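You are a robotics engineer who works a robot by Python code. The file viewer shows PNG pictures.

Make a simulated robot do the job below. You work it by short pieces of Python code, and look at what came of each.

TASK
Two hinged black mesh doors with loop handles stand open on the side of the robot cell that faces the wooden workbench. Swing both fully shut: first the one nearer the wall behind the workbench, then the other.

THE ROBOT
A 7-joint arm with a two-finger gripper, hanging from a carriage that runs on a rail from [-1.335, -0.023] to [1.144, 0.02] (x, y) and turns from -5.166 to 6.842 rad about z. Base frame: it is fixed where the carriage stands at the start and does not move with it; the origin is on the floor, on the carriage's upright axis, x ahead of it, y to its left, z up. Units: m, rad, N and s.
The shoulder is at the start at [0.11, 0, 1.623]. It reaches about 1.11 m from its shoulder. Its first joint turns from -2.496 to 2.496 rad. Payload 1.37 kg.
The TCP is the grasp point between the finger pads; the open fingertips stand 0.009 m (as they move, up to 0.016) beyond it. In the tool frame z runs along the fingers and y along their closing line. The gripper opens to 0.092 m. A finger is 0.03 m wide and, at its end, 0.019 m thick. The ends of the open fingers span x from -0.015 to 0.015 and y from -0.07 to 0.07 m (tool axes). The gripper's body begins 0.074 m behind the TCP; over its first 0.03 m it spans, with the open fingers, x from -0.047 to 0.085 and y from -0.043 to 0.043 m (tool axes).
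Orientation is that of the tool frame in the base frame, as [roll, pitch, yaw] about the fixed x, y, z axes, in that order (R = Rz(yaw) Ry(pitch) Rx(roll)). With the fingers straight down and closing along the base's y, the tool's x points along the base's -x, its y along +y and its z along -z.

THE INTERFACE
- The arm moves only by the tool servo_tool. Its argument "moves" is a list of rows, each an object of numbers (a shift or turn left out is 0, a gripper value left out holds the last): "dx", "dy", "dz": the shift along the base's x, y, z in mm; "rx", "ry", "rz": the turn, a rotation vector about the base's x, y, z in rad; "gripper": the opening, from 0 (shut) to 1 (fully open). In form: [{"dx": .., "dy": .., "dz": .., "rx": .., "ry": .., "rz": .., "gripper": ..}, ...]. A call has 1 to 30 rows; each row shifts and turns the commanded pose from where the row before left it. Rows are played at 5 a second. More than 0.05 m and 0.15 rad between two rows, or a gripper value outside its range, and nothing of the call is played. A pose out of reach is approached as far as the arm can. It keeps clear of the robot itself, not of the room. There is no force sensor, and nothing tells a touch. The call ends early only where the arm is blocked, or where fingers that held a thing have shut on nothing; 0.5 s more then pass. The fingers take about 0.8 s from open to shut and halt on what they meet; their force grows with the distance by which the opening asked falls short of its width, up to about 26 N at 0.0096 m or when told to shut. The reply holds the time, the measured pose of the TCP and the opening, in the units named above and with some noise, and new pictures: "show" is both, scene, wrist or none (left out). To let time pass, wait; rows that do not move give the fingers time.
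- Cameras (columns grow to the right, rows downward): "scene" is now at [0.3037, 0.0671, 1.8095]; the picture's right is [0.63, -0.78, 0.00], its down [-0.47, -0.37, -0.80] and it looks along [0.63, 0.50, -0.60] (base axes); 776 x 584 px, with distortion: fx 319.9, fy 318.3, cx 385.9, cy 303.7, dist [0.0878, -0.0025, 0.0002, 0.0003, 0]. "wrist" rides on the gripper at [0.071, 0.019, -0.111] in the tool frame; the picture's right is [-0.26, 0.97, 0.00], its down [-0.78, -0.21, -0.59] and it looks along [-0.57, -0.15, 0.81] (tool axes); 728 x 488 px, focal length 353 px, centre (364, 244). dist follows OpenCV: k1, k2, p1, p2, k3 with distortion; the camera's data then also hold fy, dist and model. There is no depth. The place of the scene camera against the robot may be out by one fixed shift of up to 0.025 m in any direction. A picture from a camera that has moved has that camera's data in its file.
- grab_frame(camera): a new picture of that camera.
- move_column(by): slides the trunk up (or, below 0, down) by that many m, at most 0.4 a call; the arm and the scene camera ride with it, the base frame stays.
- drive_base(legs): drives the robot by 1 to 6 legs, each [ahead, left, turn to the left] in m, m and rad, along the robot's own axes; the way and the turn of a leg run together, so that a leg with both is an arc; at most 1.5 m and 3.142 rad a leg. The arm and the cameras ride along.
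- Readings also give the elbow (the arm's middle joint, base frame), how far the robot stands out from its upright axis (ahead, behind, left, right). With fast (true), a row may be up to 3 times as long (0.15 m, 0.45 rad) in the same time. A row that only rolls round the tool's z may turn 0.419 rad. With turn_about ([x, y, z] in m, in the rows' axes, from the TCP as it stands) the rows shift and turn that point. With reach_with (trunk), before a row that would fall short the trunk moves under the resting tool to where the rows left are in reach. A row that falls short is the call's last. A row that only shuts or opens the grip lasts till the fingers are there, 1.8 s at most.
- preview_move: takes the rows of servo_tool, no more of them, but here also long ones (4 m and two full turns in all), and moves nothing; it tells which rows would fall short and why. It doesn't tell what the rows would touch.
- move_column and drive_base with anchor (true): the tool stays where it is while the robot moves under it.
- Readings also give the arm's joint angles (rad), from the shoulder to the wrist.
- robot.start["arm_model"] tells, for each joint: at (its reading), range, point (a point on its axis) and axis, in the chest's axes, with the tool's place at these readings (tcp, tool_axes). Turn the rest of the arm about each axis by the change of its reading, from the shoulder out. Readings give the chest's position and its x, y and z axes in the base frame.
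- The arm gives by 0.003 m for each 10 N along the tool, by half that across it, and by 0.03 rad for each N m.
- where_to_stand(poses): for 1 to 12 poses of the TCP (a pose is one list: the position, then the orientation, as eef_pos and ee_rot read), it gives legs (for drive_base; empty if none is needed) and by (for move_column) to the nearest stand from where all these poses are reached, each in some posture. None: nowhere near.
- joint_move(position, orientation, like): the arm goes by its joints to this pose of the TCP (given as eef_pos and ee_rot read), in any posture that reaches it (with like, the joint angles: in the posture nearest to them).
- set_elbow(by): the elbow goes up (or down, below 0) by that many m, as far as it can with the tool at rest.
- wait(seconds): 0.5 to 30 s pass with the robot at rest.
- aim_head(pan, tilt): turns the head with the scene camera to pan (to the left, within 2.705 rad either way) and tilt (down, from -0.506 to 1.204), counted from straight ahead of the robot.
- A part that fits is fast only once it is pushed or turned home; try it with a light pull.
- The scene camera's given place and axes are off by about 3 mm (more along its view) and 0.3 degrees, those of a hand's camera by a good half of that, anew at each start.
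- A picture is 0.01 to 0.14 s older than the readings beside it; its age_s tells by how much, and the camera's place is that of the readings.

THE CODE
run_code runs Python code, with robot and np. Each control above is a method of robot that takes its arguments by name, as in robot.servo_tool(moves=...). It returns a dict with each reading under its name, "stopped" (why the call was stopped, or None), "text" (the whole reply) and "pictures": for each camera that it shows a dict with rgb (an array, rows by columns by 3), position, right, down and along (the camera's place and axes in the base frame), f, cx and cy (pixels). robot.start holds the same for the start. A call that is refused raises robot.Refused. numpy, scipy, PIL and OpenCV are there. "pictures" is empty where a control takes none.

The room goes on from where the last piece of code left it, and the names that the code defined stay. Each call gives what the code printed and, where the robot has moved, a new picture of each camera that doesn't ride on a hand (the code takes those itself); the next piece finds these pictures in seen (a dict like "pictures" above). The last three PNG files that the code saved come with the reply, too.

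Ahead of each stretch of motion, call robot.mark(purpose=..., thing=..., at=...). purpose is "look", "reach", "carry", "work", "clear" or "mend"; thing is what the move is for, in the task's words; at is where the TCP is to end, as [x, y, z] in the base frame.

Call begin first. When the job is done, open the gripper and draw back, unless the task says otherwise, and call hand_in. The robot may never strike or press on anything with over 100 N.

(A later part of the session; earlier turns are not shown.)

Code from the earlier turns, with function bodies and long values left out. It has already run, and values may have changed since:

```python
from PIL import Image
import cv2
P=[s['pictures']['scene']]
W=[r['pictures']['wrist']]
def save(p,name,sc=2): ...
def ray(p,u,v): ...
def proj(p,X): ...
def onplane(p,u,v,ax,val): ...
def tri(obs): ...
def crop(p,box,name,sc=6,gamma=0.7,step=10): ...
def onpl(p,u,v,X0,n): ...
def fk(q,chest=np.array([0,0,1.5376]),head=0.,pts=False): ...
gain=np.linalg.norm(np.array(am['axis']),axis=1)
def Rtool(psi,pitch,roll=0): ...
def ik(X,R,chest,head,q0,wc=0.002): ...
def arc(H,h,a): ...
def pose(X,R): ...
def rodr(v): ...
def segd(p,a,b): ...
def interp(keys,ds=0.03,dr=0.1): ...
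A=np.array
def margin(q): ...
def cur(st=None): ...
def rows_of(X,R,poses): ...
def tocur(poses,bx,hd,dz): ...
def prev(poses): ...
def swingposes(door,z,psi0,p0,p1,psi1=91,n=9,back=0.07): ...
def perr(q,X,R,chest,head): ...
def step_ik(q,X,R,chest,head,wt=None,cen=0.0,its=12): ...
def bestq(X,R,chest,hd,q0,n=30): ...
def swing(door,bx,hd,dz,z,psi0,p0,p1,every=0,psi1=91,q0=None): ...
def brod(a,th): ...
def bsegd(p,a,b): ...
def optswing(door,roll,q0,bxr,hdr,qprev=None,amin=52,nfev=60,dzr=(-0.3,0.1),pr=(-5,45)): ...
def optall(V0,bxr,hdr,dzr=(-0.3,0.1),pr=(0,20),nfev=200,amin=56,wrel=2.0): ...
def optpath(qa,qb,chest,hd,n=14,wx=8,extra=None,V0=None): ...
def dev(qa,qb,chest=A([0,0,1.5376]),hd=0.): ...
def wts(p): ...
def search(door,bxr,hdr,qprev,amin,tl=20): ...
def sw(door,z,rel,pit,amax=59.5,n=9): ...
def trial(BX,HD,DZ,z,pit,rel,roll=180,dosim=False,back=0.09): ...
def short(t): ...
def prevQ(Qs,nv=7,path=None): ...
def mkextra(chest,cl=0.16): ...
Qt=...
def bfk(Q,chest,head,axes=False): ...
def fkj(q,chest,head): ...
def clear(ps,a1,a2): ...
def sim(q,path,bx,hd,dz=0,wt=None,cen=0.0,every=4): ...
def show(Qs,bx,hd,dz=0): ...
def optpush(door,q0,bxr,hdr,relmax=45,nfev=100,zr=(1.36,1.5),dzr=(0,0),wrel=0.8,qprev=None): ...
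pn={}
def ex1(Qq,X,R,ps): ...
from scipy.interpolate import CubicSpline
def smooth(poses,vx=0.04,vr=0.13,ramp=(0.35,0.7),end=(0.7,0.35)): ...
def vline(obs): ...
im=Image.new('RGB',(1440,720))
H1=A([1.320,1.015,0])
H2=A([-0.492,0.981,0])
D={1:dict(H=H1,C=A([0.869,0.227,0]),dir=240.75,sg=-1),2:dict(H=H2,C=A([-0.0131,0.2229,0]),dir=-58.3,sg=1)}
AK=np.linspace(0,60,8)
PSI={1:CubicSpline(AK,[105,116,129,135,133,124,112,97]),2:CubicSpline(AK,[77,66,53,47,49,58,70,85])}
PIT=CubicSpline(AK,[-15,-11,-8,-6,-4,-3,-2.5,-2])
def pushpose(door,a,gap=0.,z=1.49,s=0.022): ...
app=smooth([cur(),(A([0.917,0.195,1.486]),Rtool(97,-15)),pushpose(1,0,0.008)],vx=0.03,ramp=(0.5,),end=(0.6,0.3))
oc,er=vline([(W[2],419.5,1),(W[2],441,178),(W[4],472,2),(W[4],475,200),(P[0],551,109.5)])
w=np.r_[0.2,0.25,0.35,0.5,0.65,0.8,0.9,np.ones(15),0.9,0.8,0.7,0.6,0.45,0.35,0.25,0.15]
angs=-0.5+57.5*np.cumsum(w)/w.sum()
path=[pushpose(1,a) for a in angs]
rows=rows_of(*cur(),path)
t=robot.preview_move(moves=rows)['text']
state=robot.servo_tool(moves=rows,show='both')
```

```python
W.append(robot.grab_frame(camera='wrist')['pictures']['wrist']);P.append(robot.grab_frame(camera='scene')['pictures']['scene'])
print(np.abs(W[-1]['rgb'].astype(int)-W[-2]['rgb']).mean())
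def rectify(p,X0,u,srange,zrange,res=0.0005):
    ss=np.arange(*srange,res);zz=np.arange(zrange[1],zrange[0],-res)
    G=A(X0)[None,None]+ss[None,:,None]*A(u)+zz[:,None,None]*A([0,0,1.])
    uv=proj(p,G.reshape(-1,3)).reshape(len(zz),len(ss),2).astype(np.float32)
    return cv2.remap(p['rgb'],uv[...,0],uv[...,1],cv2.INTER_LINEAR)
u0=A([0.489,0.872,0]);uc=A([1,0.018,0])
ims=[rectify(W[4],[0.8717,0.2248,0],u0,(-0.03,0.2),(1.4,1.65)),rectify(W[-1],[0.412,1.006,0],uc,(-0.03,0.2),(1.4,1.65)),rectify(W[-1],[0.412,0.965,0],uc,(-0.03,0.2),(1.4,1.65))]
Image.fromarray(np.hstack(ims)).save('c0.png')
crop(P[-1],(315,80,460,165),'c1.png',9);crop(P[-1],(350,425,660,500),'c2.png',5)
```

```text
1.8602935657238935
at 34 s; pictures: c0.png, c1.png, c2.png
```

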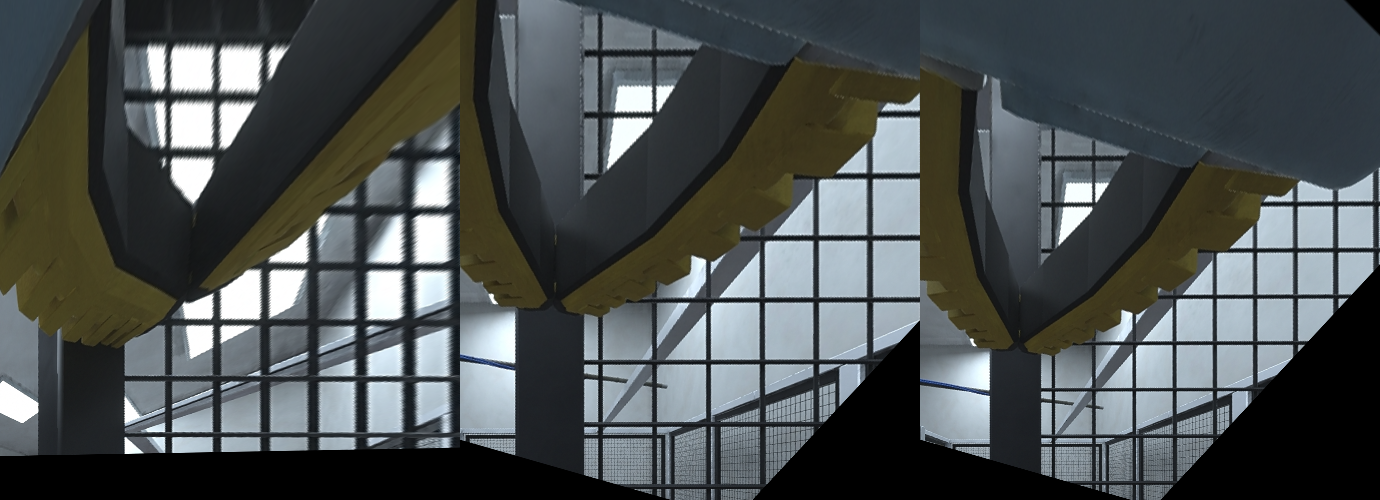

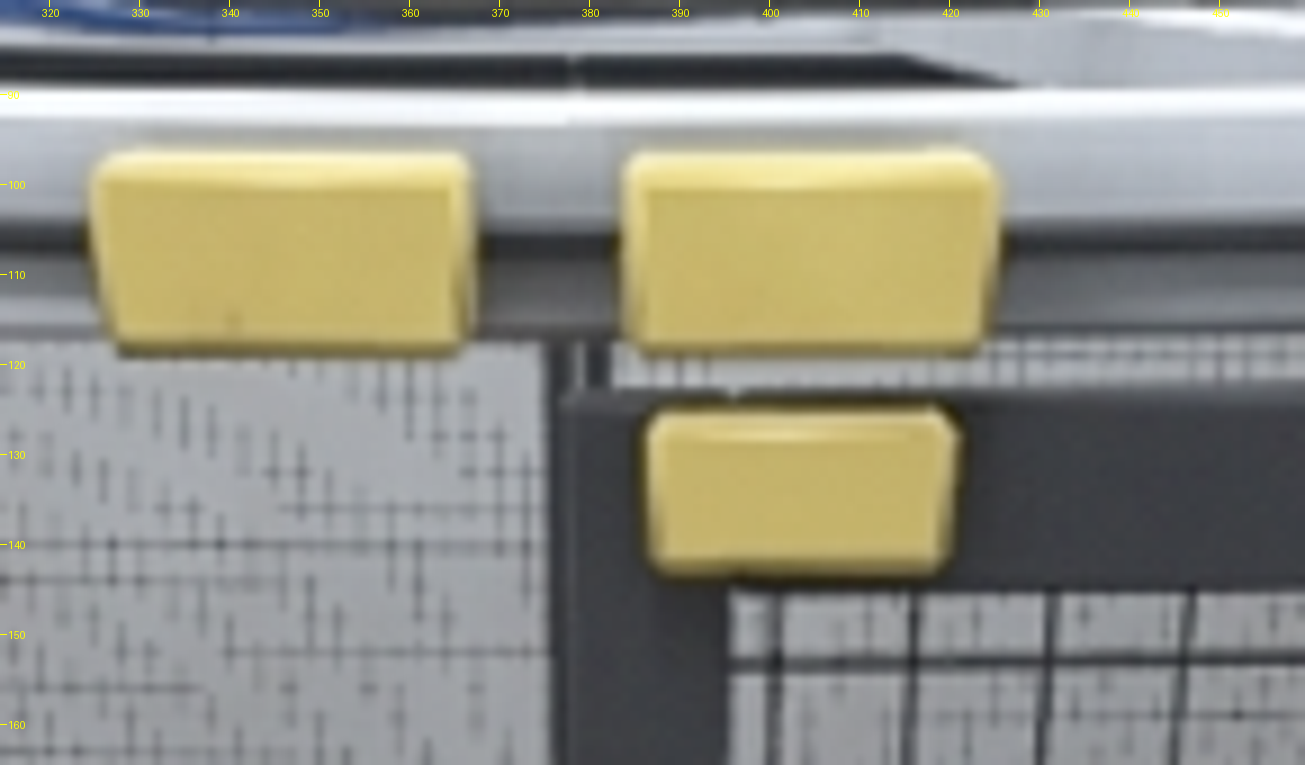

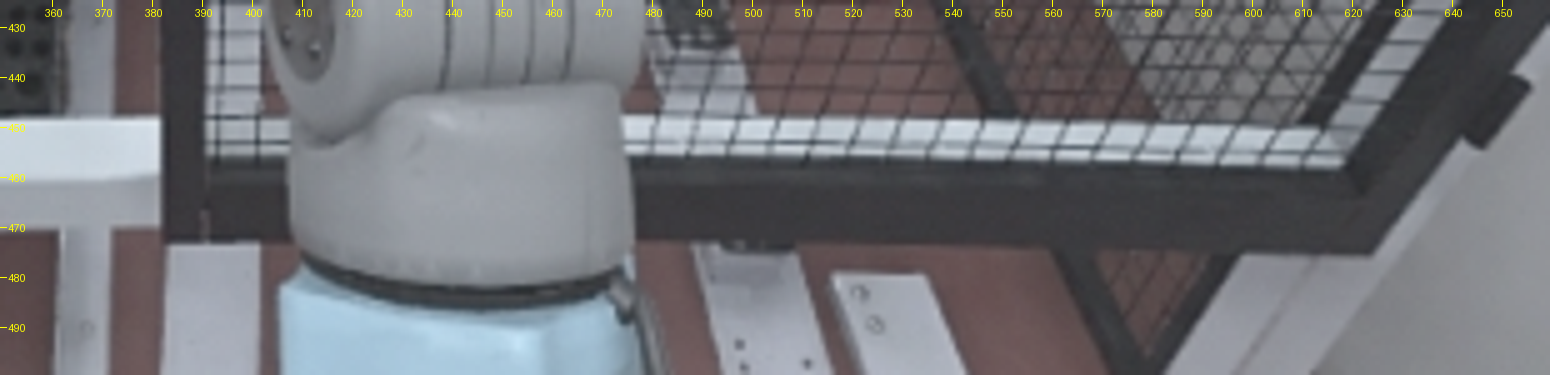

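```python
def edge_v(p,u,v0,half=2.5,sign=None):
    g=p['rgb'][:,u-3:u+4].astype(float).mean(2);g=np.median(g,1)
    a,b=int(round(v0-half)),int(round(v0+half));d=np.diff(g[a:b+1])
    if sign is None: sign=np.sign(d.sum())
    d=np.maximum(d*sign,0)**2
    return (d*(np.arange(a,b)+.5)).sum()/d.sum()
def fitline(p,us,vs,z,sign=None):
    pts=A([onplane(p,u,edge_v(p,u,v,sign=sign),2,z) for u,v in zip(us,vs)])
    c=np.polyfit(pts[:,0]-0.41,pts[:,1],1);return 'deg %.2f y@0.41 %.4f rms %.4f'%(np.degrees(c[0]),c[1],np.std(np.polyval(c,pts[:,0]-0.41)-pts[:,1]))
us=list(range(190,600,12));print('sill front top edge',fitline(P[5],us,np.interp(us,[150,190,380,480,600],[470,467,460,459.5,461]),0.612,-1))
us=list(range(392,600,12));print('  right half',fitline(P[5],us,np.interp(us,[150,190,380,480,600],[470,467,460,459.5,461]),0.612,-1))
us=[387,392,397,482,515,525,535,545,555,603,610,617];print('door bottom',fitline(P[-1],us,np.interp(us,[385,550,620],[473,473.5,475.3]),0.57,1))
us=[430,450,490,530,560,600,640,680];print('door top rail lower edge z-check',[round(onpl(P[-1],u,edge_v(P[-1],u,v,sign=1),[0.412,1.003,0],A([-0.02,1,0]))[2],4) for u,v in zip(us,np.interp(us,[420,500,600,700],[145,144,140.5,135]))])
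def pitch(im,axis,box):
    g=im[box[1]:box[3],box[0]:box[2]].astype(float).mean(2).mean(axis);g-=cv2.GaussianBlur(g[None],(0,0),8)[0]
    T=np.arange(40,75,0.05);return T[np.argmax([sum(abs((g*np.exp(2j*np.pi*k*np.arange(len(g))/t)).sum()) for k in (1,2,3,4)) for t in T])]
for off in (0,0.006,0.012,0.018):
    X0=A([0.8717,0.2248,0])-off*A([0.872,-0.489,0])
    print(off,pitch(rectify(W[4],X0,u0,(0.05,0.2),(1.43,1.47)),0,(0,0,300,80)),pitch(rectify(W[3],X0,u0,(0.07,0.22),(1.5,1.56)),0,(0,0,300,120)))
print(pitch(ims[1],0,(140,330,380,430)),W[-1]['position'])
```

```text
sill front top edge deg 1.29 y@0.41 1.0296 rms 0.0010
  right half deg 1.41 y@0.41 1.0287 rms 0.0005
door bottom deg 1.24 y@0.41 1.0010 rms 0.0004
door top rail lower edge z-check [np.float64(1.7146), np.float64(1.7141), np.float64(1.7142), np.float64(1.7138), np.float64(1.7141), np.float64(1.7141), np.float64(1.7133), np.float64(1.7146)]
0 47.79999999999956 51.04999999999937
0.006 52.44999999999929 53.299999999999244
0.012 56.599999999999056 57.09999999999903
0.018 59.949999999998866 60.149999999998855
53.999999999999204 [0.438  0.8435 1.4145]
at 34 s; pictures: none, as the robot has not moved
```

```python
path=[pushpose(1,a,s=0.021) for a in (57.5,58.3,59.0,59.4,59.65,59.8)]
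robot.mark(purpose='work',thing='the mesh door nearer the wall',at=list(map(float,path[-1][0])))
state=robot.servo_tool(moves=rows_of(*cur(),path),show='both');print(state['text']);print(path[-1][0])
P.append(state['pictures']['scene']);W.append(state['pictures']['wrist']);save(W[-1],'w.png')
us1=[387,392,397,515,525,535,545,555,603,610,617];vs1=np.interp(us1,[385,550,620],[473,473.5,475.3])
print('door bottom',fitline(P[-2],us1,vs1,0.57,1),'->',fitline(P[-1],us1,vs1,0.57,1))
im=rectify(W[-1],[0.412,1.006,0],uc,(0.04,0.16),(1.435,1.475));print(pitch(im,0,(0,0,240,80)),W[-1]['position'])
```

```text
time: 35.0
eef_pos: [0.4334, 0.9926, 1.4907]
ee_rot: [-0.124, 1.532, 1.577]
width: 0.0001
joint angles: [-0.4, 0.361, 0.387, 0.251, 0.768, -0.197, -0.3]
elbow: [0.4605, 0.55, 1.3656]
joints allow a turn about the tool's z of: [4.189, -2.793]
trunk travel left (down, up): [-0.455, 0.126]
robot x, y, heading: [0.4279, 0.007, 1.573]
stands out: [1.002, 0.14, 0.129, 0.101]
chest position: [0.4293, 0.0067, 1.5383]
chest axes: [[-0.0046, 1.0, -0.0006], [-1.0, -0.0046, -0.0001], [-0.0001, 0.0006, 1.0]]
head pan, tilt: [0.0, 0.6]
[0.4317 0.9966 1.49  ]
Traceback (most recent call last):
  File "code36", line 7, in <module>
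    print('door bottom',fitline(P[-2],us1,vs1,0.57,1),'->',fitline(P[-1],us1,vs1,0.57,1))
                                                           ~~~~~~~^^^^^^^^^^^^^^^^^^^^^^
  File "code35", line 10, in fitline
    c=np.polyfit(pts[:,0]-0.41,pts[:,1],1);return 'deg %.2f y@0.41 %.4f rms %.4f'%(np.degrees(c[0]),c[1],np.std(np.polyval(c,pts[:,0]-0.41)-pts[:,1]))
numpy.linalg.LinAlgError: SVD did not converge in Linear Least Squares
at 35 s; pictures: scene, w.png
```

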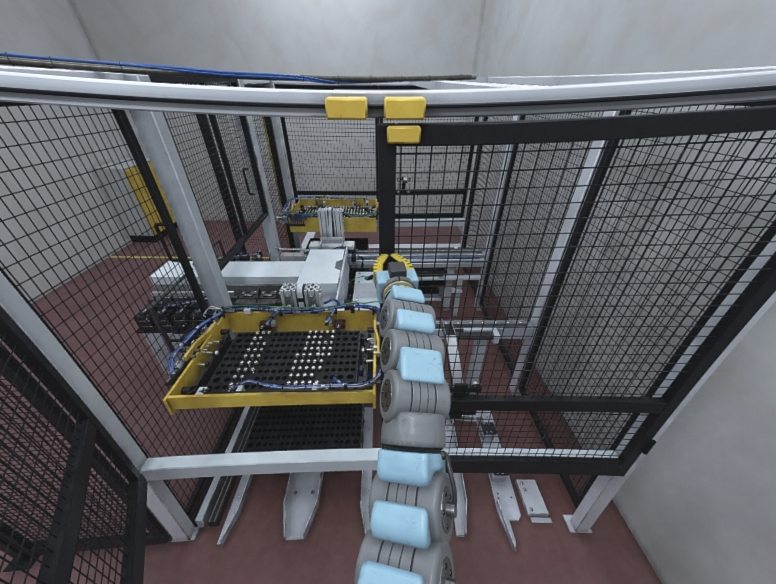

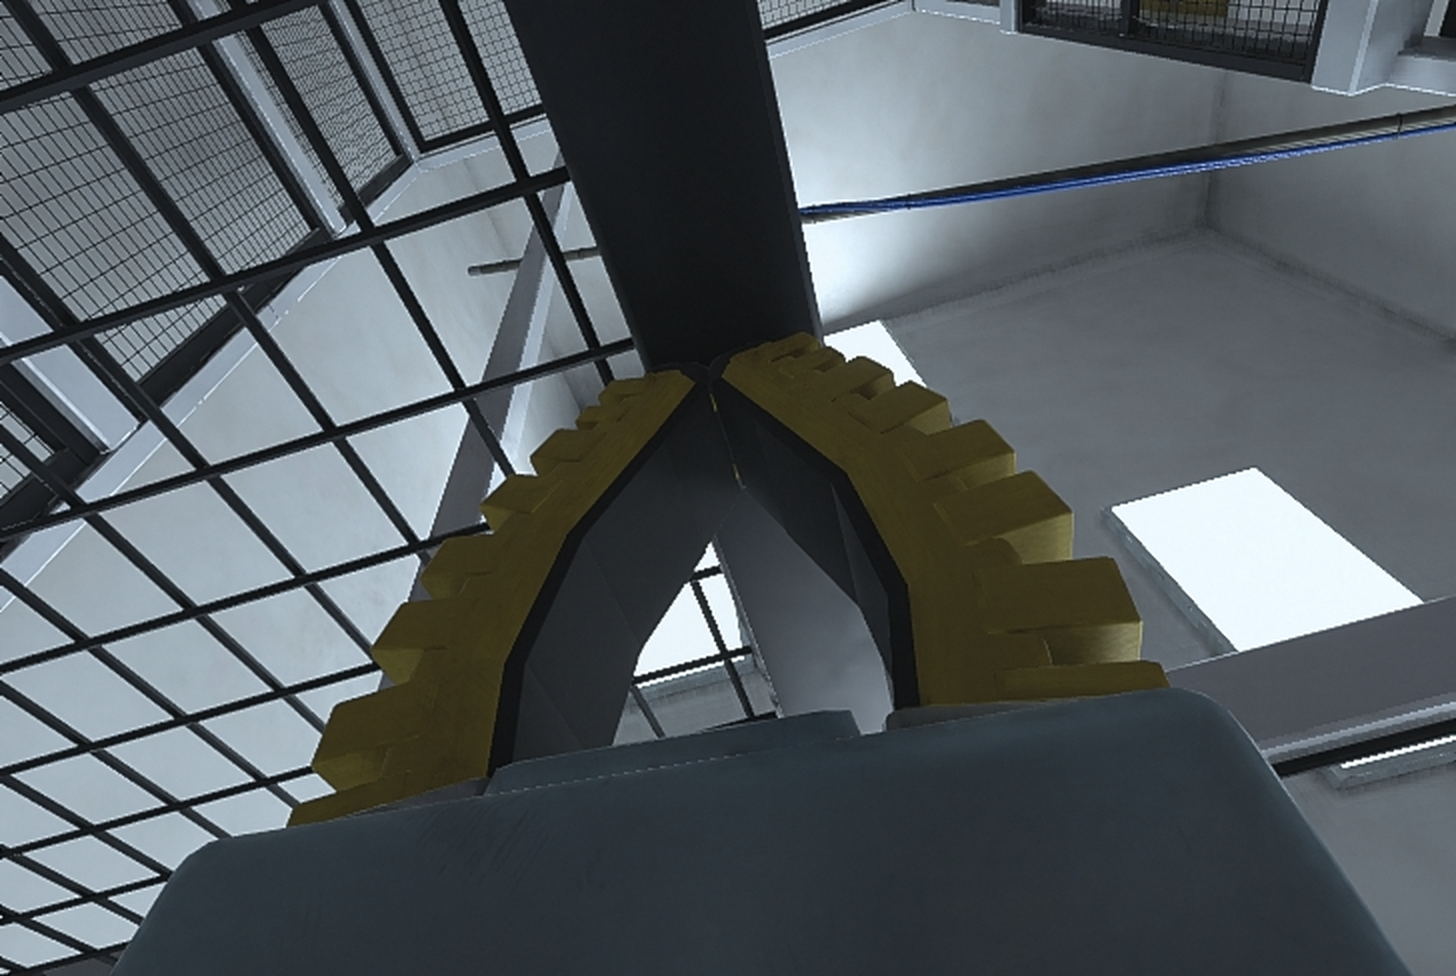

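```python
chest=A(state['chest position']);hd0=np.pi/2+0.0046
E2=A([0.0,0.226,0])
q0=A(state['joint angles'])
Xp2=A([-0.05,0.135,1.48]);Rp2=Rtool(92,-15)
qb,e,_=step_ik(pn[2,90][0][0],Xp2,Rp2,chest,hd0,its=40);print(qb,e)
def ex2(Qq,X,R,ps):
    pts=np.concatenate([ps[...,3:,:],(ps[...,14:15,:]+ps[...,15:,:])/2],-2)
    e8=np.maximum(0,A([.17]*12+[.09,.14])-bsegd(pts[...,:2],H2[:2]+A([.02,.01]),E2[:2]))*30
    dt=bsegd(pts[...,5:,:],chest,chest+A([0,0,1]))
    return [e8,np.maximum(0,0.28-dt)*20,np.diff(Qq,2,axis=1)*gain*2,np.diff(X,2,axis=1)*10]
Qt2=optpath(q0,qb,chest,hd0,n=18,wx=7,extra=ex2,V0=Qt[1:-1]);show(Qt2,0.43,90)
Xs,Rs,_=bfk(Qt2,chest,hd0);via=list(zip(Xs[1:],Rs[1:]))
print(prev(via+[pushpose(2,0,0.008)]+[pushpose(2,a) for a in np.linspace(6,60.5,9)]))
for wt in (np.ones(7),gain):
    q=sim(q0,interp([(*v,-59.7,0) for v in zip(Xs,Rs)]),0.43,90.26,0,wt,0.1,every=6)
```

```text
[-1.8991  0.2378 -0.2314  0.3846 -2.4241 -0.5468  0.8304] 2.8205940838777277e-06
0 [-0.4   0.36  0.39  0.25  0.77 -0.2  -0.3 ] [0.44 0.99 1.49] psi 97 pit -2 roll 0 el [0.46 0.55 1.36] wr [0.46 0.78 1.48]
1 [-0.39  0.32  0.37  0.32  0.51 -0.22 -0.12] [0.41 0.97 1.48] psi 95 pit -2 roll -8 el [0.46 0.53 1.34] wr [0.43 0.75 1.47]
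2 [-0.38  0.27  0.36  0.37  0.25 -0.24  0.05] [0.39 0.93 1.47] psi 93 pit -4 roll -14 el [0.45 0.51 1.31] wr [0.4  0.72 1.46]
3 [-0.4   0.23  0.34  0.43 -0.02 -0.27  0.2 ] [0.36 0.89 1.46] psi 89 pit -7 roll -18 el [0.43 0.49 1.28] wr [0.36 0.68 1.44]
4 [-0.44  0.19  0.31  0.47 -0.28 -0.3   0.33] [0.34 0.85 1.45] psi 86 pit -11 roll -20 el [0.41 0.46 1.25] wr [0.32 0.64 1.41]
5 [-0.5   0.15  0.29  0.5  -0.54 -0.33  0.43] [0.32 0.8  1.44] psi 82 pit -15 roll -20 el [0.39 0.43 1.22] wr [0.29 0.59 1.39]
6 [-0.59  0.11  0.27  0.53 -0.79 -0.35  0.52] [0.3  0.74 1.43] psi 79 pit -18 roll -19 el [0.37 0.39 1.2 ] wr [0.26 0.55 1.37]
7 [-0.7   0.07  0.24  0.55 -1.04 -0.38  0.59] [0.28 0.69 1.42] psi 76 pit -22 roll -18 el [0.35 0.35 1.17] wr [0.23 0.49 1.34]
8 [-0.82  0.03  0.22  0.56 -1.27 -0.4   0.65] [0.26 0.63 1.41] psi 74 pit -25 roll -17 el [0.34 0.31 1.15] wr [0.21 0.44 1.32]
9 [-0.96  0.    0.19  0.57 -1.49 -0.43  0.7 ] [0.25 0.57 1.4 ] psi 73 pit -29 roll -16 el [0.33 0.27 1.13] wr [0.19 0.39 1.3 ]
10 [-1.12 -0.03  0.16  0.58 -1.7  -0.45  0.74] [0.23 0.5  1.4 ] psi 72 pit -32 roll -15 el [0.33 0.23 1.12] wr [0.18 0.33 1.28]
11 [-1.29 -0.05  0.12  0.58 -1.89 -0.47  0.76] [0.22 0.44 1.39] psi 74 pit -34 roll -14 el [0.34 0.19 1.11] wr [0.17 0.27 1.27]
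12 [-1.48 -0.07  0.08  0.58 -2.06 -0.48  0.77] [0.21 0.38 1.39] psi 77 pit -37 roll -12 el [0.34 0.15 1.1 ] wr [0.17 0.22 1.26]
13 [-1.68 -0.06  0.04  0.58 -2.21 -0.5   0.77] [0.19 0.33 1.39] psi 79 pit -37 roll -10 el [0.33 0.12 1.1 ] wr [0.16 0.16 1.26]
14 [-1.85 -0.04 -0.    0.56 -2.32 -0.51  0.76] [0.17 0.27 1.4 ] psi 82 pit -36 roll -7 el [0.31 0.08 1.1 ] wr [0.14 0.11 1.27]
15 [-1.96  0.01 -0.05  0.54 -2.41 -0.52  0.76] [0.14 0.23 1.41] psi 83 pit -34 roll -4 el [0.28 0.04 1.11] wr [0.12 0.05 1.29]
16 [-2.02  0.06 -0.09  0.51 -2.46 -0.52  0.77] [0.1  0.19 1.42] psi 85 pit -30 roll -2 el [ 0.24 -0.01  1.14] wr [0.08 0.01 1.32]
17 [-2.03  0.12 -0.13  0.47 -2.49 -0.53  0.79] [0.05 0.16 1.44] psi 87 pit -25 roll -1 el [ 0.2  -0.06  1.17] wr [ 0.04 -0.03  1.35]
18 [-1.98  0.18 -0.18  0.43 -2.47 -0.54  0.81] [0.   0.14 1.46] psi 89 pit -20 roll -1 el [ 0.16 -0.09  1.21] wr [ 0.   -0.06  1.39]
19 [-1.9   0.24 -0.23  0.38 -2.42 -0.55  0.83] [-0.05  0.14  1.48] psi 92 pit -15 roll 0 el [ 0.12 -0.1   1.26] wr [-0.04 -0.07  1.42]
every row is in reach
   [0.42 0.98 1.49] [-0.48  0.34  0.44  0.27  0.72 -0.2  -0.23] e0.000 c0.19 [0.45 0.53 1.36]
   [0.35 0.87 1.46] [-0.67  0.17  0.61  0.41  0.01 -0.27  0.64] e0.000 c0.31 [0.45 0.46 1.31]
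   [0.29 0.72 1.43] [-0.73  0.07  0.55  0.54 -0.58 -0.46  0.86] e0.000 c0.35 [0.42 0.39 1.24]
   [0.25 0.6  1.41] [-0.94 -0.01  0.59  0.58 -0.86 -0.59  0.91] e0.000 c0.26 [0.4  0.35 1.22]
   [0.23 0.48 1.4 ] [-1.27 -0.08  0.56  0.58 -1.22 -0.68  0.81] e0.000 c0.19 [0.38 0.3  1.18]
   [0.2  0.35 1.39] [-1.7  -0.1   0.4   0.57 -1.72 -0.68  0.62] e0.000 c0.17 [0.34 0.24 1.13]
   [0.12 0.21 1.42] [-2.19  0.01  0.28  0.52 -1.99 -0.67  0.51] e0.000 c0.18 [0.23 0.1  1.13]
   [-0.02  0.14  1.47] [-2.24  0.21  0.13  0.41 -1.99 -0.62  0.66] e0.000 c0.24 [ 0.12 -0.05  1.22]
   [-0.05  0.14  1.48] [-2.21  0.24  0.11  0.39 -1.97 -0.61  0.7 ] e0.000 c0.24 [ 0.1  -0.07  1.24]
 max err 0.000 min clear 0.17 [-2.21  0.24  0.11  0.39 -1.97 -0.61  0.7 ]
   [0.42 0.98 1.49] [-0.47  0.34  0.43  0.27  0.7  -0.2  -0.22] e0.000 c0.19 [0.45 0.54 1.36]
   [0.35 0.87 1.46] [-0.64  0.18  0.59  0.41 -0.   -0.27  0.61] e0.000 c0.31 [0.45 0.46 1.31]
   [0.29 0.72 1.43] [-0.71  0.07  0.5   0.54 -0.63 -0.44  0.8 ] e0.000 c0.35 [0.41 0.39 1.23]
   [0.25 0.6  1.41] [-0.92  0.    0.44  0.57 -1.07 -0.52  0.79] e0.000 c0.26 [0.38 0.33 1.18]
   [0.23 0.48 1.4 ] [-1.24 -0.06  0.37  0.58 -1.49 -0.58  0.74] e0.000 c0.19 [0.36 0.27 1.14]
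   [0.2  0.35 1.39] [-1.66 -0.08  0.28  0.58 -1.86 -0.61  0.65] e0.000 c0.17 [0.34 0.2  1.11]
   [0.12 0.21 1.42] [-2.13  0.02  0.17  0.52 -2.12 -0.62  0.57] e0.000 c0.18 [0.24 0.07 1.13]
   [-0.02  0.14  1.47] [-2.19  0.21  0.08  0.41 -2.06 -0.6   0.68] e0.000 c0.24 [ 0.12 -0.06  1.22]
   [-0.05  0.14  1.48] [-2.17  0.24  0.06  0.39 -2.03 -0.6   0.71] e0.000 c0.24 [ 0.11 -0.07  1.24]
 max err 0.000 min clear 0.17 [-2.17  0.24  0.06  0.39 -2.03 -0.6   0.71]
at 35 s; pictures: scene
```

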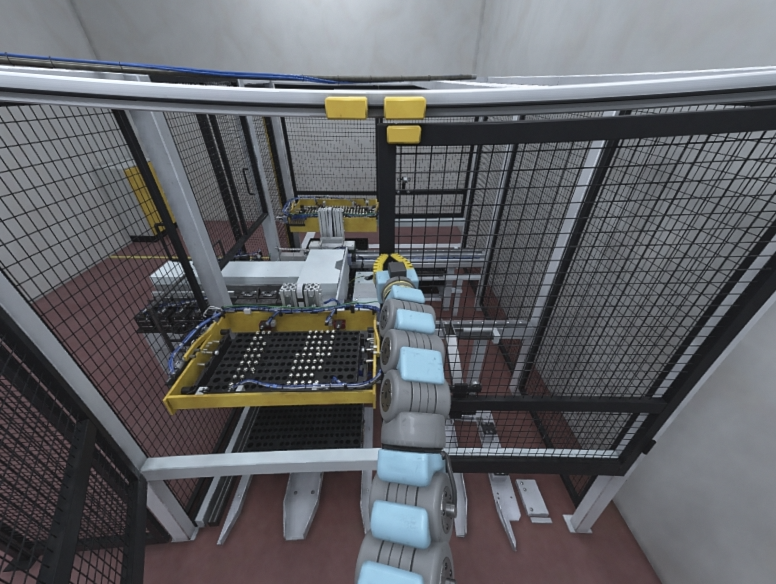

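```python
def unroll(R,f=0.):
    return Rtool(np.degrees(np.arctan2(R[1,2],R[0,2])),-np.degrees(np.arcsin(R[2,2])))
via2=[(x,unroll(r)) for x,r in via]
X,R=cur()
first=[(X,R),(X+A([0,-0.018,0]),R),(A([0.418,0.935,1.482]),via2[1][1]),(A([0.39,0.885,1.468]),via2[2][1]),(A([0.355,0.825,1.45]),via2[3][1])]+via2[5:8]
for wt in (np.ones(7),gain):
    q=sim(q0,interp([(*v,-59.7,0) for v in first+via2[8:]]),0.43,90.26,0,wt,0.1,every=8)
t=prev(first[1:]+via2[8:]+[pushpose(2,0,0.008)]+[pushpose(2,a) for a in np.linspace(6,60.5,9)]);print(t);assert 'every row' in t
path=smooth(first,vx=0.045,ramp=(0.2,0.45,0.75),end=(0.7,))
robot.mark(purpose='clear',thing='the mesh door nearer the wall',at=list(map(float,path[-1][0])))
state=robot.servo_tool(moves=rows_of(*cur(),path),show='both');print(state['text']);print(path[-1][0])
P.append(state['pictures']['scene']);W.append(state['pictures']['wrist']);save(P[-1],'s.png')
us1=[387,392,397,410,420,470,482,515,525,535,545,555,603,610,617];vs1=np.interp(us1,[385,550,620],[473,473.5,475.3])
print('door bottom',fitline(P[-1],us1,vs1,0.57,1))
```

```text
[0.43 0.97 1.49] [-0.43  0.34  0.44  0.28  0.78 -0.21 -0.2 ] e0.000 c0.19 [0.47 0.53 1.36]
   [0.34 0.8  1.45] [-0.53  0.13  0.54  0.5  -0.23 -0.35  1.05] e0.000 c0.37 [0.46 0.43 1.27]
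   [0.26 0.65 1.42] [-0.86  0.02  0.55  0.57 -0.8  -0.54  1.19] e0.000 c0.29 [0.4  0.36 1.22]
   [0.23 0.48 1.4 ] [-1.27 -0.08  0.56  0.58 -1.22 -0.68  1.05] e0.000 c0.19 [0.38 0.3  1.18]
   [0.18 0.3  1.4 ] [-1.9  -0.08  0.36  0.56 -1.86 -0.68  0.69] e0.000 c0.17 [0.31 0.2  1.13]
   [0.03 0.15 1.45] [-2.26  0.14  0.17  0.45 -2.02 -0.63  0.62] e0.000 c0.22 [ 0.16 -0.01  1.18]
   [-0.05  0.14  1.48] [-2.2   0.24  0.1   0.39 -1.99 -0.61  0.7 ] e0.000 c0.24 [ 0.1  -0.07  1.24]
 max err 0.000 min clear 0.17 [-2.2   0.24  0.1   0.39 -1.99 -0.61  0.7 ]
   [0.43 0.97 1.49] [-0.43  0.34  0.44  0.28  0.78 -0.21 -0.2 ] e0.000 c0.19 [0.47 0.53 1.36]
   [0.34 0.8  1.45] [-0.54  0.13  0.56  0.5  -0.21 -0.35  1.08] e0.000 c0.37 [0.46 0.43 1.28]
   [0.26 0.65 1.42] [-0.84  0.03  0.45  0.56 -0.93 -0.5   1.1 ] e0.000 c0.29 [0.39 0.35 1.2 ]
   [0.23 0.48 1.4 ] [-1.24 -0.06  0.37  0.58 -1.48 -0.58  0.99] e0.000 c0.19 [0.36 0.27 1.14]
   [0.18 0.3  1.4 ] [-1.85 -0.07  0.24  0.57 -1.99 -0.62  0.74] e0.000 c0.17 [0.31 0.17 1.11]
   [0.03 0.15 1.45] [-2.21  0.15  0.1   0.45 -2.12 -0.6   0.65] e0.000 c0.22 [ 0.16 -0.03  1.18]
   [-0.05  0.14  1.48] [-2.16  0.24  0.05  0.39 -2.05 -0.6   0.71] e0.000 c0.24 [ 0.11 -0.07  1.24]
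 max err 0.000 min clear 0.17 [-2.16  0.24  0.05  0.39 -2.05 -0.6   0.71]
every row is in reach
time: 37.9
eef_pos: [0.257, 0.6274, 1.4131]
ee_rot: [0.008, 1.125, 1.302]
width: 0.0001
joint angles: [-0.89, 0.012, 0.487, 0.565, -0.948, -0.525, 1.127]
elbow: [0.3843, 0.3487, 1.1963]
joints allow a turn about the tool's z of: [2.094, -4.189]
trunk travel left (down, up): [-0.455, 0.126]
robot x, y, heading: [0.4279, 0.007, 1.573]
stands out: [0.643, 0.14, 0.283, 0.132]
chest position: [0.4292, 0.0081, 1.5356]
chest axes: [[-0.0047, 1.0, 0.0001], [-1.0, -0.0047, 0.0001], [0.0001, -0.0001, 1.0]]
head pan, tilt: [0.0, 0.6]
[0.2592 0.625  1.4137]
door bottom deg 1.20 y@0.41 1.0016 rms 0.0004
at 38 s; pictures: scene, s.png
```

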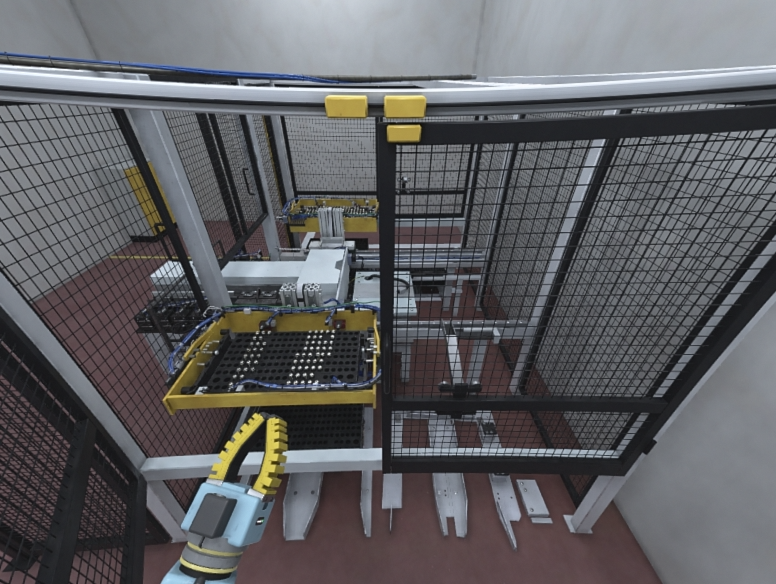

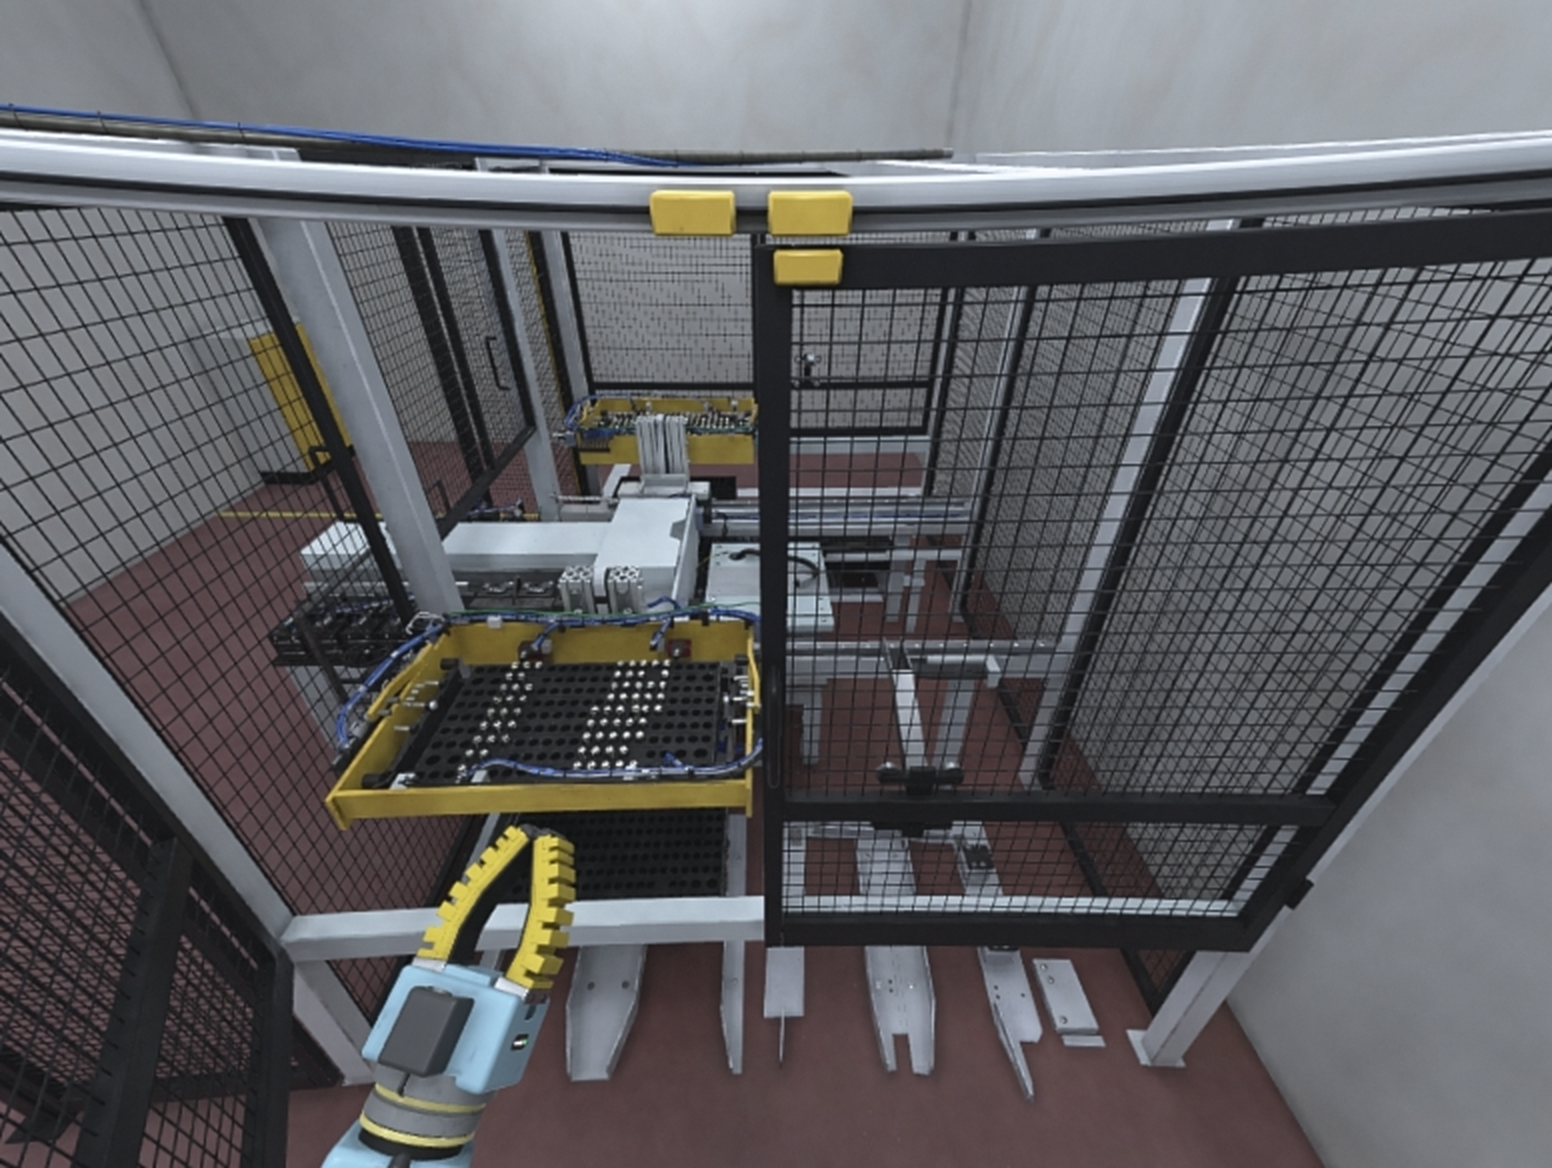

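```python
path=smooth([cur()]+via2[8:],vx=0.042,ramp=(0.4,0.75),end=(0.7,0.35));rows=rows_of(*cur(),path)
t=robot.preview_move(moves=rows)['text'];print(len(rows),t);assert 'every row' in t
robot.mark(purpose='reach',thing='the other mesh door',at=list(map(float,pushpose(2,0,0.008)[0])))
state=robot.servo_tool(moves=rows,show='wrist');print(state['text'])
W.append(robot.grab_frame(camera='wrist')['pictures']['wrist']);save(W[-1],'w.png')
print(proj(W[-1],[D[2]['C']+A([0,0,z]) for z in (1.46,1.55)]))
```

```text
18 every row is in reach
time: 42.0
eef_pos: [-0.0508, 0.1368, 1.4811]
ee_rot: [0.006, 1.312, 1.609]
width: 0.0001
joint angles: [-2.054, 0.241, -0.063, 0.393, -2.197, -0.572, 0.749]
elbow: [0.1111, -0.0867, 1.2442]
joints allow a turn about the tool's z of: [2.269, -4.014]
trunk travel left (down, up): [-0.455, 0.126]
robot x, y, heading: [0.4279, 0.007, 1.573]
stands out: [0.321, 0.196, 0.542, 0.104]
chest position: [0.4298, 0.0072, 1.5388]
chest axes: [[-0.0047, 1.0, 0.0], [-1.0, -0.0047, 0.0], [0.0, 0.0, 1.0]]
head pan, tilt: [0.0, 0.6]
[[265.6954  91.8687]
 [326.2037 212.4704]]
at 42 s; pictures: scene, w.png
```

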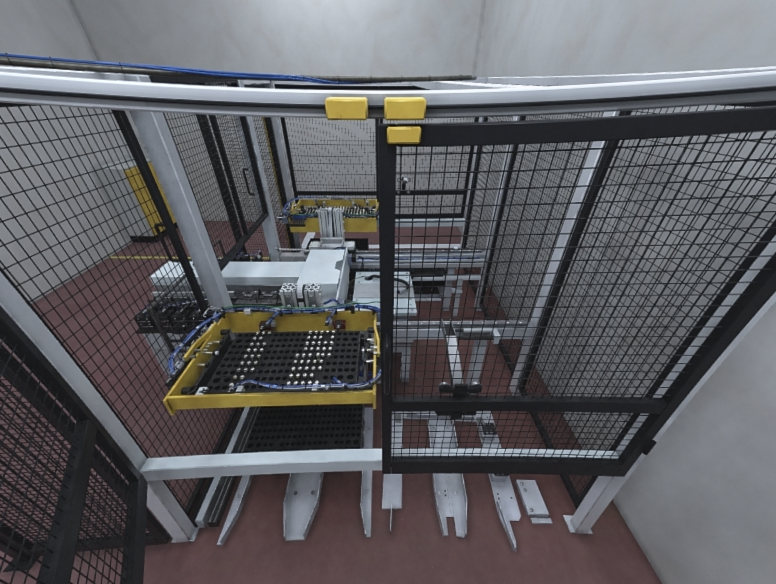

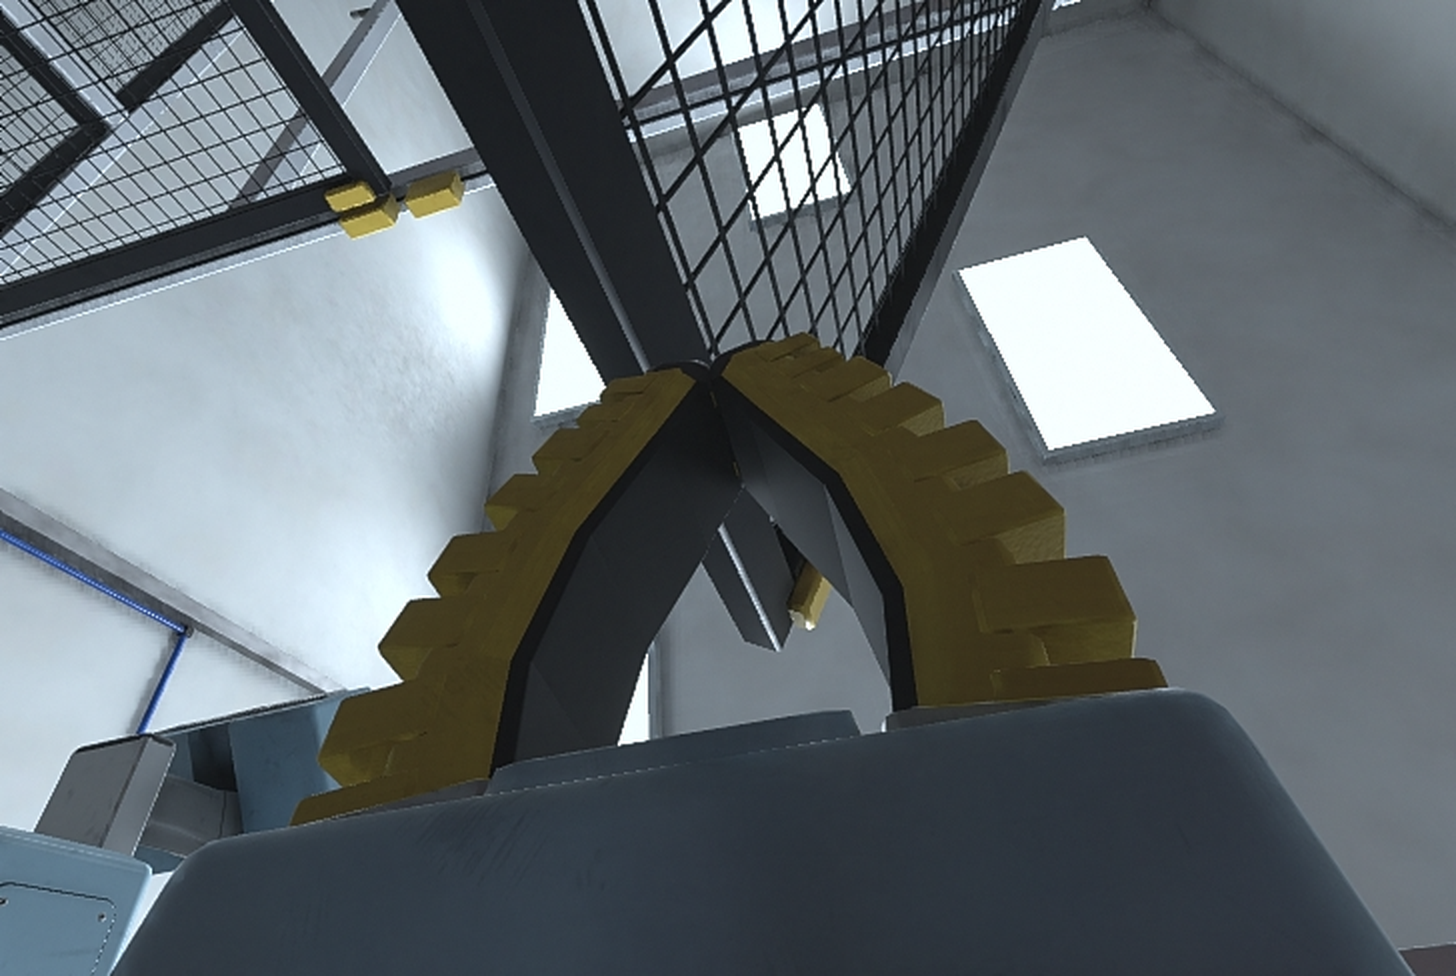

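```python
print(onplane(W[-1],389,325,2,1.745),onplane(W[-1],372.5,321.5,2,1.745))
print(vline([(W[-1],238,1),(W[-1],322,180),(W[-1],389,325),(P[2],47.5,160)]))
print(vline([(W[-1],238,1),(W[-1],322,180),(W[-1],389,325),(P[1],299.5,236)]))
print(vline([(W[-1],198,1),(W[-1],301,186),(P[2],66.5,162)]))
print('door1 free edge from wrist',onpl(W[-3],376,1,[0.41,1.002,0],A([0,1,0])),onpl(W[-3],251,1,[0.41,1.002,0],A([0,1,0])))
for th in (-57,-58.3,-59.5):
  u2=-A([np.cos(np.radians(th)),np.sin(np.radians(th)),0]);n2=A([-u2[1],u2[0],0])
  for C in ([-0.021,0.2245,0],[-0.020,0.229,0]):
    print(th,C,pitch(rectify(W[-1],A(C)-0.012*n2,u2,(0.07,0.22),(1.5,1.56)),0,(0,0,300,120)))
print('post2 outer top corner',tri([(W[-1],541,2),(P[1],377.5,112.5),(P[2],281.3,108.5)]))
```

```text
[-0.0182  0.2277  1.745 ] [-0.0001  0.2362  1.745 ]
(array([-0.0194,  0.2247]), array([-0.0001, -0.0003,  0.0004,  0.    ]))
(array([-0.0188,  0.227 ]), array([-0.0001, -0.0003,  0.0004,  0.    ]))
(array([-0.0009,  0.2358]), array([ 0.0007, -0.0007,  0.    ]))
door1 free edge from wrist [0.4099 1.002  1.4235] [0.443  1.002  1.4144]
-57 [-0.021, 0.2245, 0] 50.84999999999938
-57 [-0.02, 0.229, 0] 51.99999999999932
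-58.3 [-0.021, 0.2245, 0] 54.19999999999919
-58.3 [-0.02, 0.229, 0] 55.34999999999913
-59.5 [-0.021, 0.2245, 0] 57.349999999999014
-59.5 [-0.02, 0.229, 0] 58.84999999999893
post2 outer top corner (array([-0.5101,  0.9825,  1.7941]), [array([5.9, 3.3]), array([4.7, 1.2]), array([0.4, 1.8])])
at 42 s; pictures: none, as the robot has not moved
```

```python
H2=A([-0.490,0.9847,0]);D[2]=dict(H=H2,C=A([-0.019,0.226,0]),dir=-58.1,sg=1)
print(arc(H2,D[2]['C'],59.3),pushpose(2,59.3)[0])
app=smooth([cur(),(A([-0.064,0.195,1.486]),Rtool(85,-15)),pushpose(2,0,0.008,s=0.020)],vx=0.03,ramp=(0.5,),end=(0.6,0.3))
t=prev(app+[pushpose(2,a,s=0.020) for a in np.linspace(0,60,16)]);print(t);assert 'every row' in t
robot.mark(purpose='reach',thing='the other mesh door',at=list(map(float,app[-1][0])))
state=robot.servo_tool(moves=rows_of(*cur(),app),show='wrist');assert state['stopped'] is None
W.append(state['pictures']['wrist']);save(W[-1],'wa.png',1)
w=np.r_[0.2,0.25,0.35,0.5,0.65,0.8,0.9,np.ones(11),np.linspace(0.95,0.2,12)]
angs=-0.5+53.5*np.cumsum(w)/w.sum()
path=[pushpose(2,a,s=0.020) for a in angs];rows=rows_of(*cur(),path)
t=robot.preview_move(moves=rows)['text'];print(t);assert 'every row' in t
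robot.mark(purpose='work',thing='the other mesh door',at=list(map(float,pushpose(2,59.6,s=0.020)[0])))
state=robot.servo_tool(moves=rows,show='both');print(state['text']);print(path[-1][0])
P.append(state['pictures']['scene']);W.append(state['pictures']['wrist']);save(W[-1],'w.png',1.5)
```

```text
[0.4028 1.0023 0.    ] [0.3829 0.9898 1.49  ]
every row is in reach
every row is in reach
time: 50.1
eef_pos: [0.3833, 0.894, 1.4901]
ee_rot: [0.005, 1.522, 1.271]
width: 0.0001
joint angles: [0.005, 0.283, -0.304, 0.4, -0.997, -0.284, 0.236]
elbow: [0.2934, 0.4904, 1.3217]
joints allow a turn about the tool's z of: [2.618, -3.84]
trunk travel left (down, up): [-0.455, 0.126]
robot x, y, heading: [0.4279, 0.007, 1.573]
stands out: [0.906, 0.14, 0.208, 0.1]
chest position: [0.4297, 0.0072, 1.5388]
chest axes: [[-0.0048, 1.0, 0.0], [-1.0, -0.0048, 0.0], [0.0, 0.0, 1.0]]
head pan, tilt: [0.0, 0.6]
[0.3814 0.8935 1.49  ]
at 50 s; pictures: scene, wa.png, w.png
```

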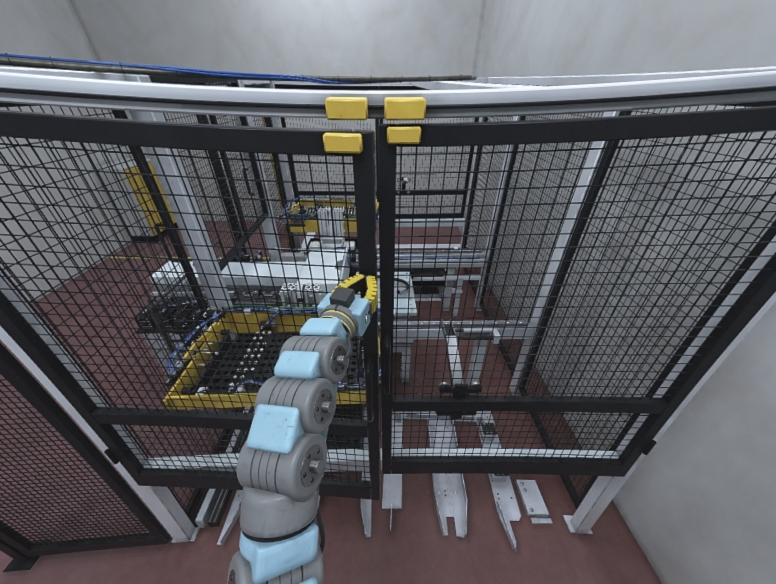

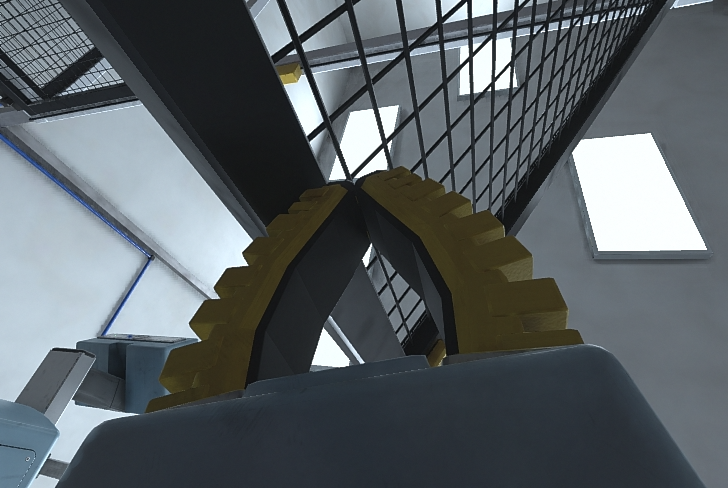

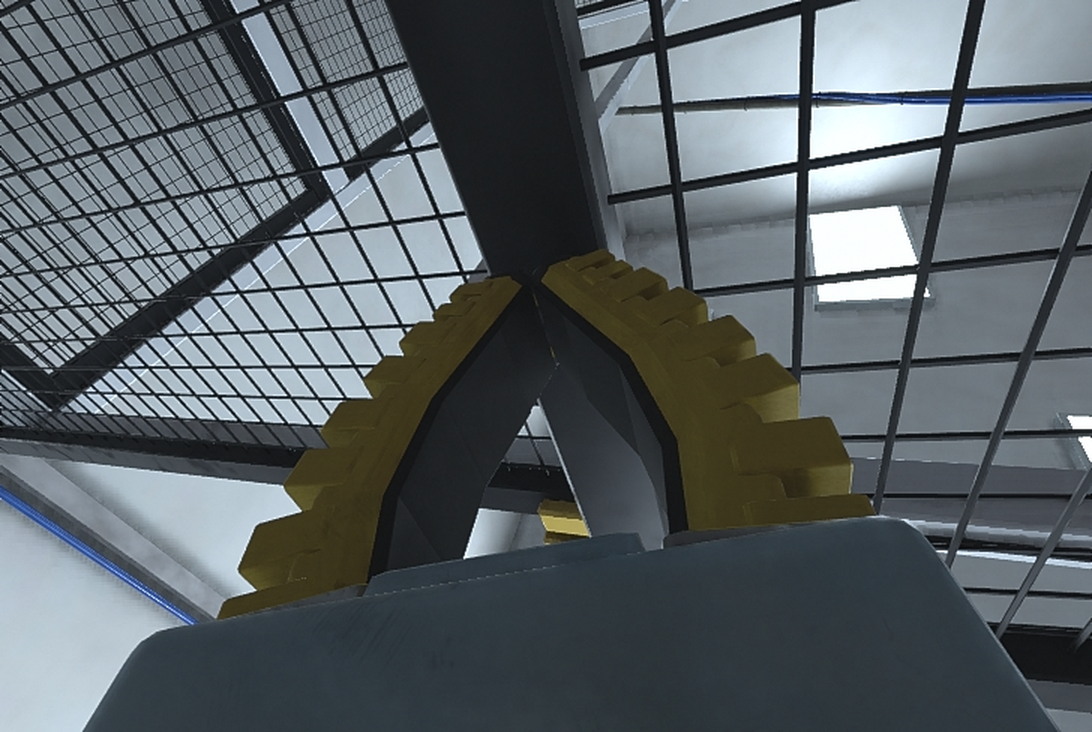

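```python
path=[pushpose(2,a,s=0.020) for a in (53.45,54.15,54.95,55.75,56.55,57.3,58.0,58.6,59.05,59.4,59.65)]
robot.mark(purpose='work',thing='the other mesh door',at=list(map(float,path[-1][0])))
state=robot.servo_tool(moves=rows_of(*cur(),path),show='both');print(state['text']);print(path[-1][0])
P.append(state['pictures']['scene']);W.append(state['pictures']['wrist']);save(W[-1],'w.png',1.5)
```

```text
time: 52.6
eef_pos: [0.3823, 0.9917, 1.4925]
ee_rot: [-0.103, 1.541, 1.372]
width: 0.0001
joint angles: [0.26, 0.363, -0.318, 0.269, -0.691, -0.215, 0.265]
elbow: [0.3737, 0.5516, 1.3652]
joints allow a turn about the tool's z of: [2.618, -4.189]
trunk travel left (down, up): [-0.455, 0.126]
robot x, y, heading: [0.4279, 0.007, 1.573]
stands out: [1.001, 0.14, 0.124, 0.106]
chest position: [0.4298, 0.0067, 1.5389]
chest axes: [[-0.0049, 1.0, -0.0007], [-1.0, -0.0049, 0.0], [0.0, 0.0007, 1.0]]
head pan, tilt: [0.0, 0.6]
[0.3848 0.9952 1.49  ]
at 53 s; pictures: scene, w.png
```

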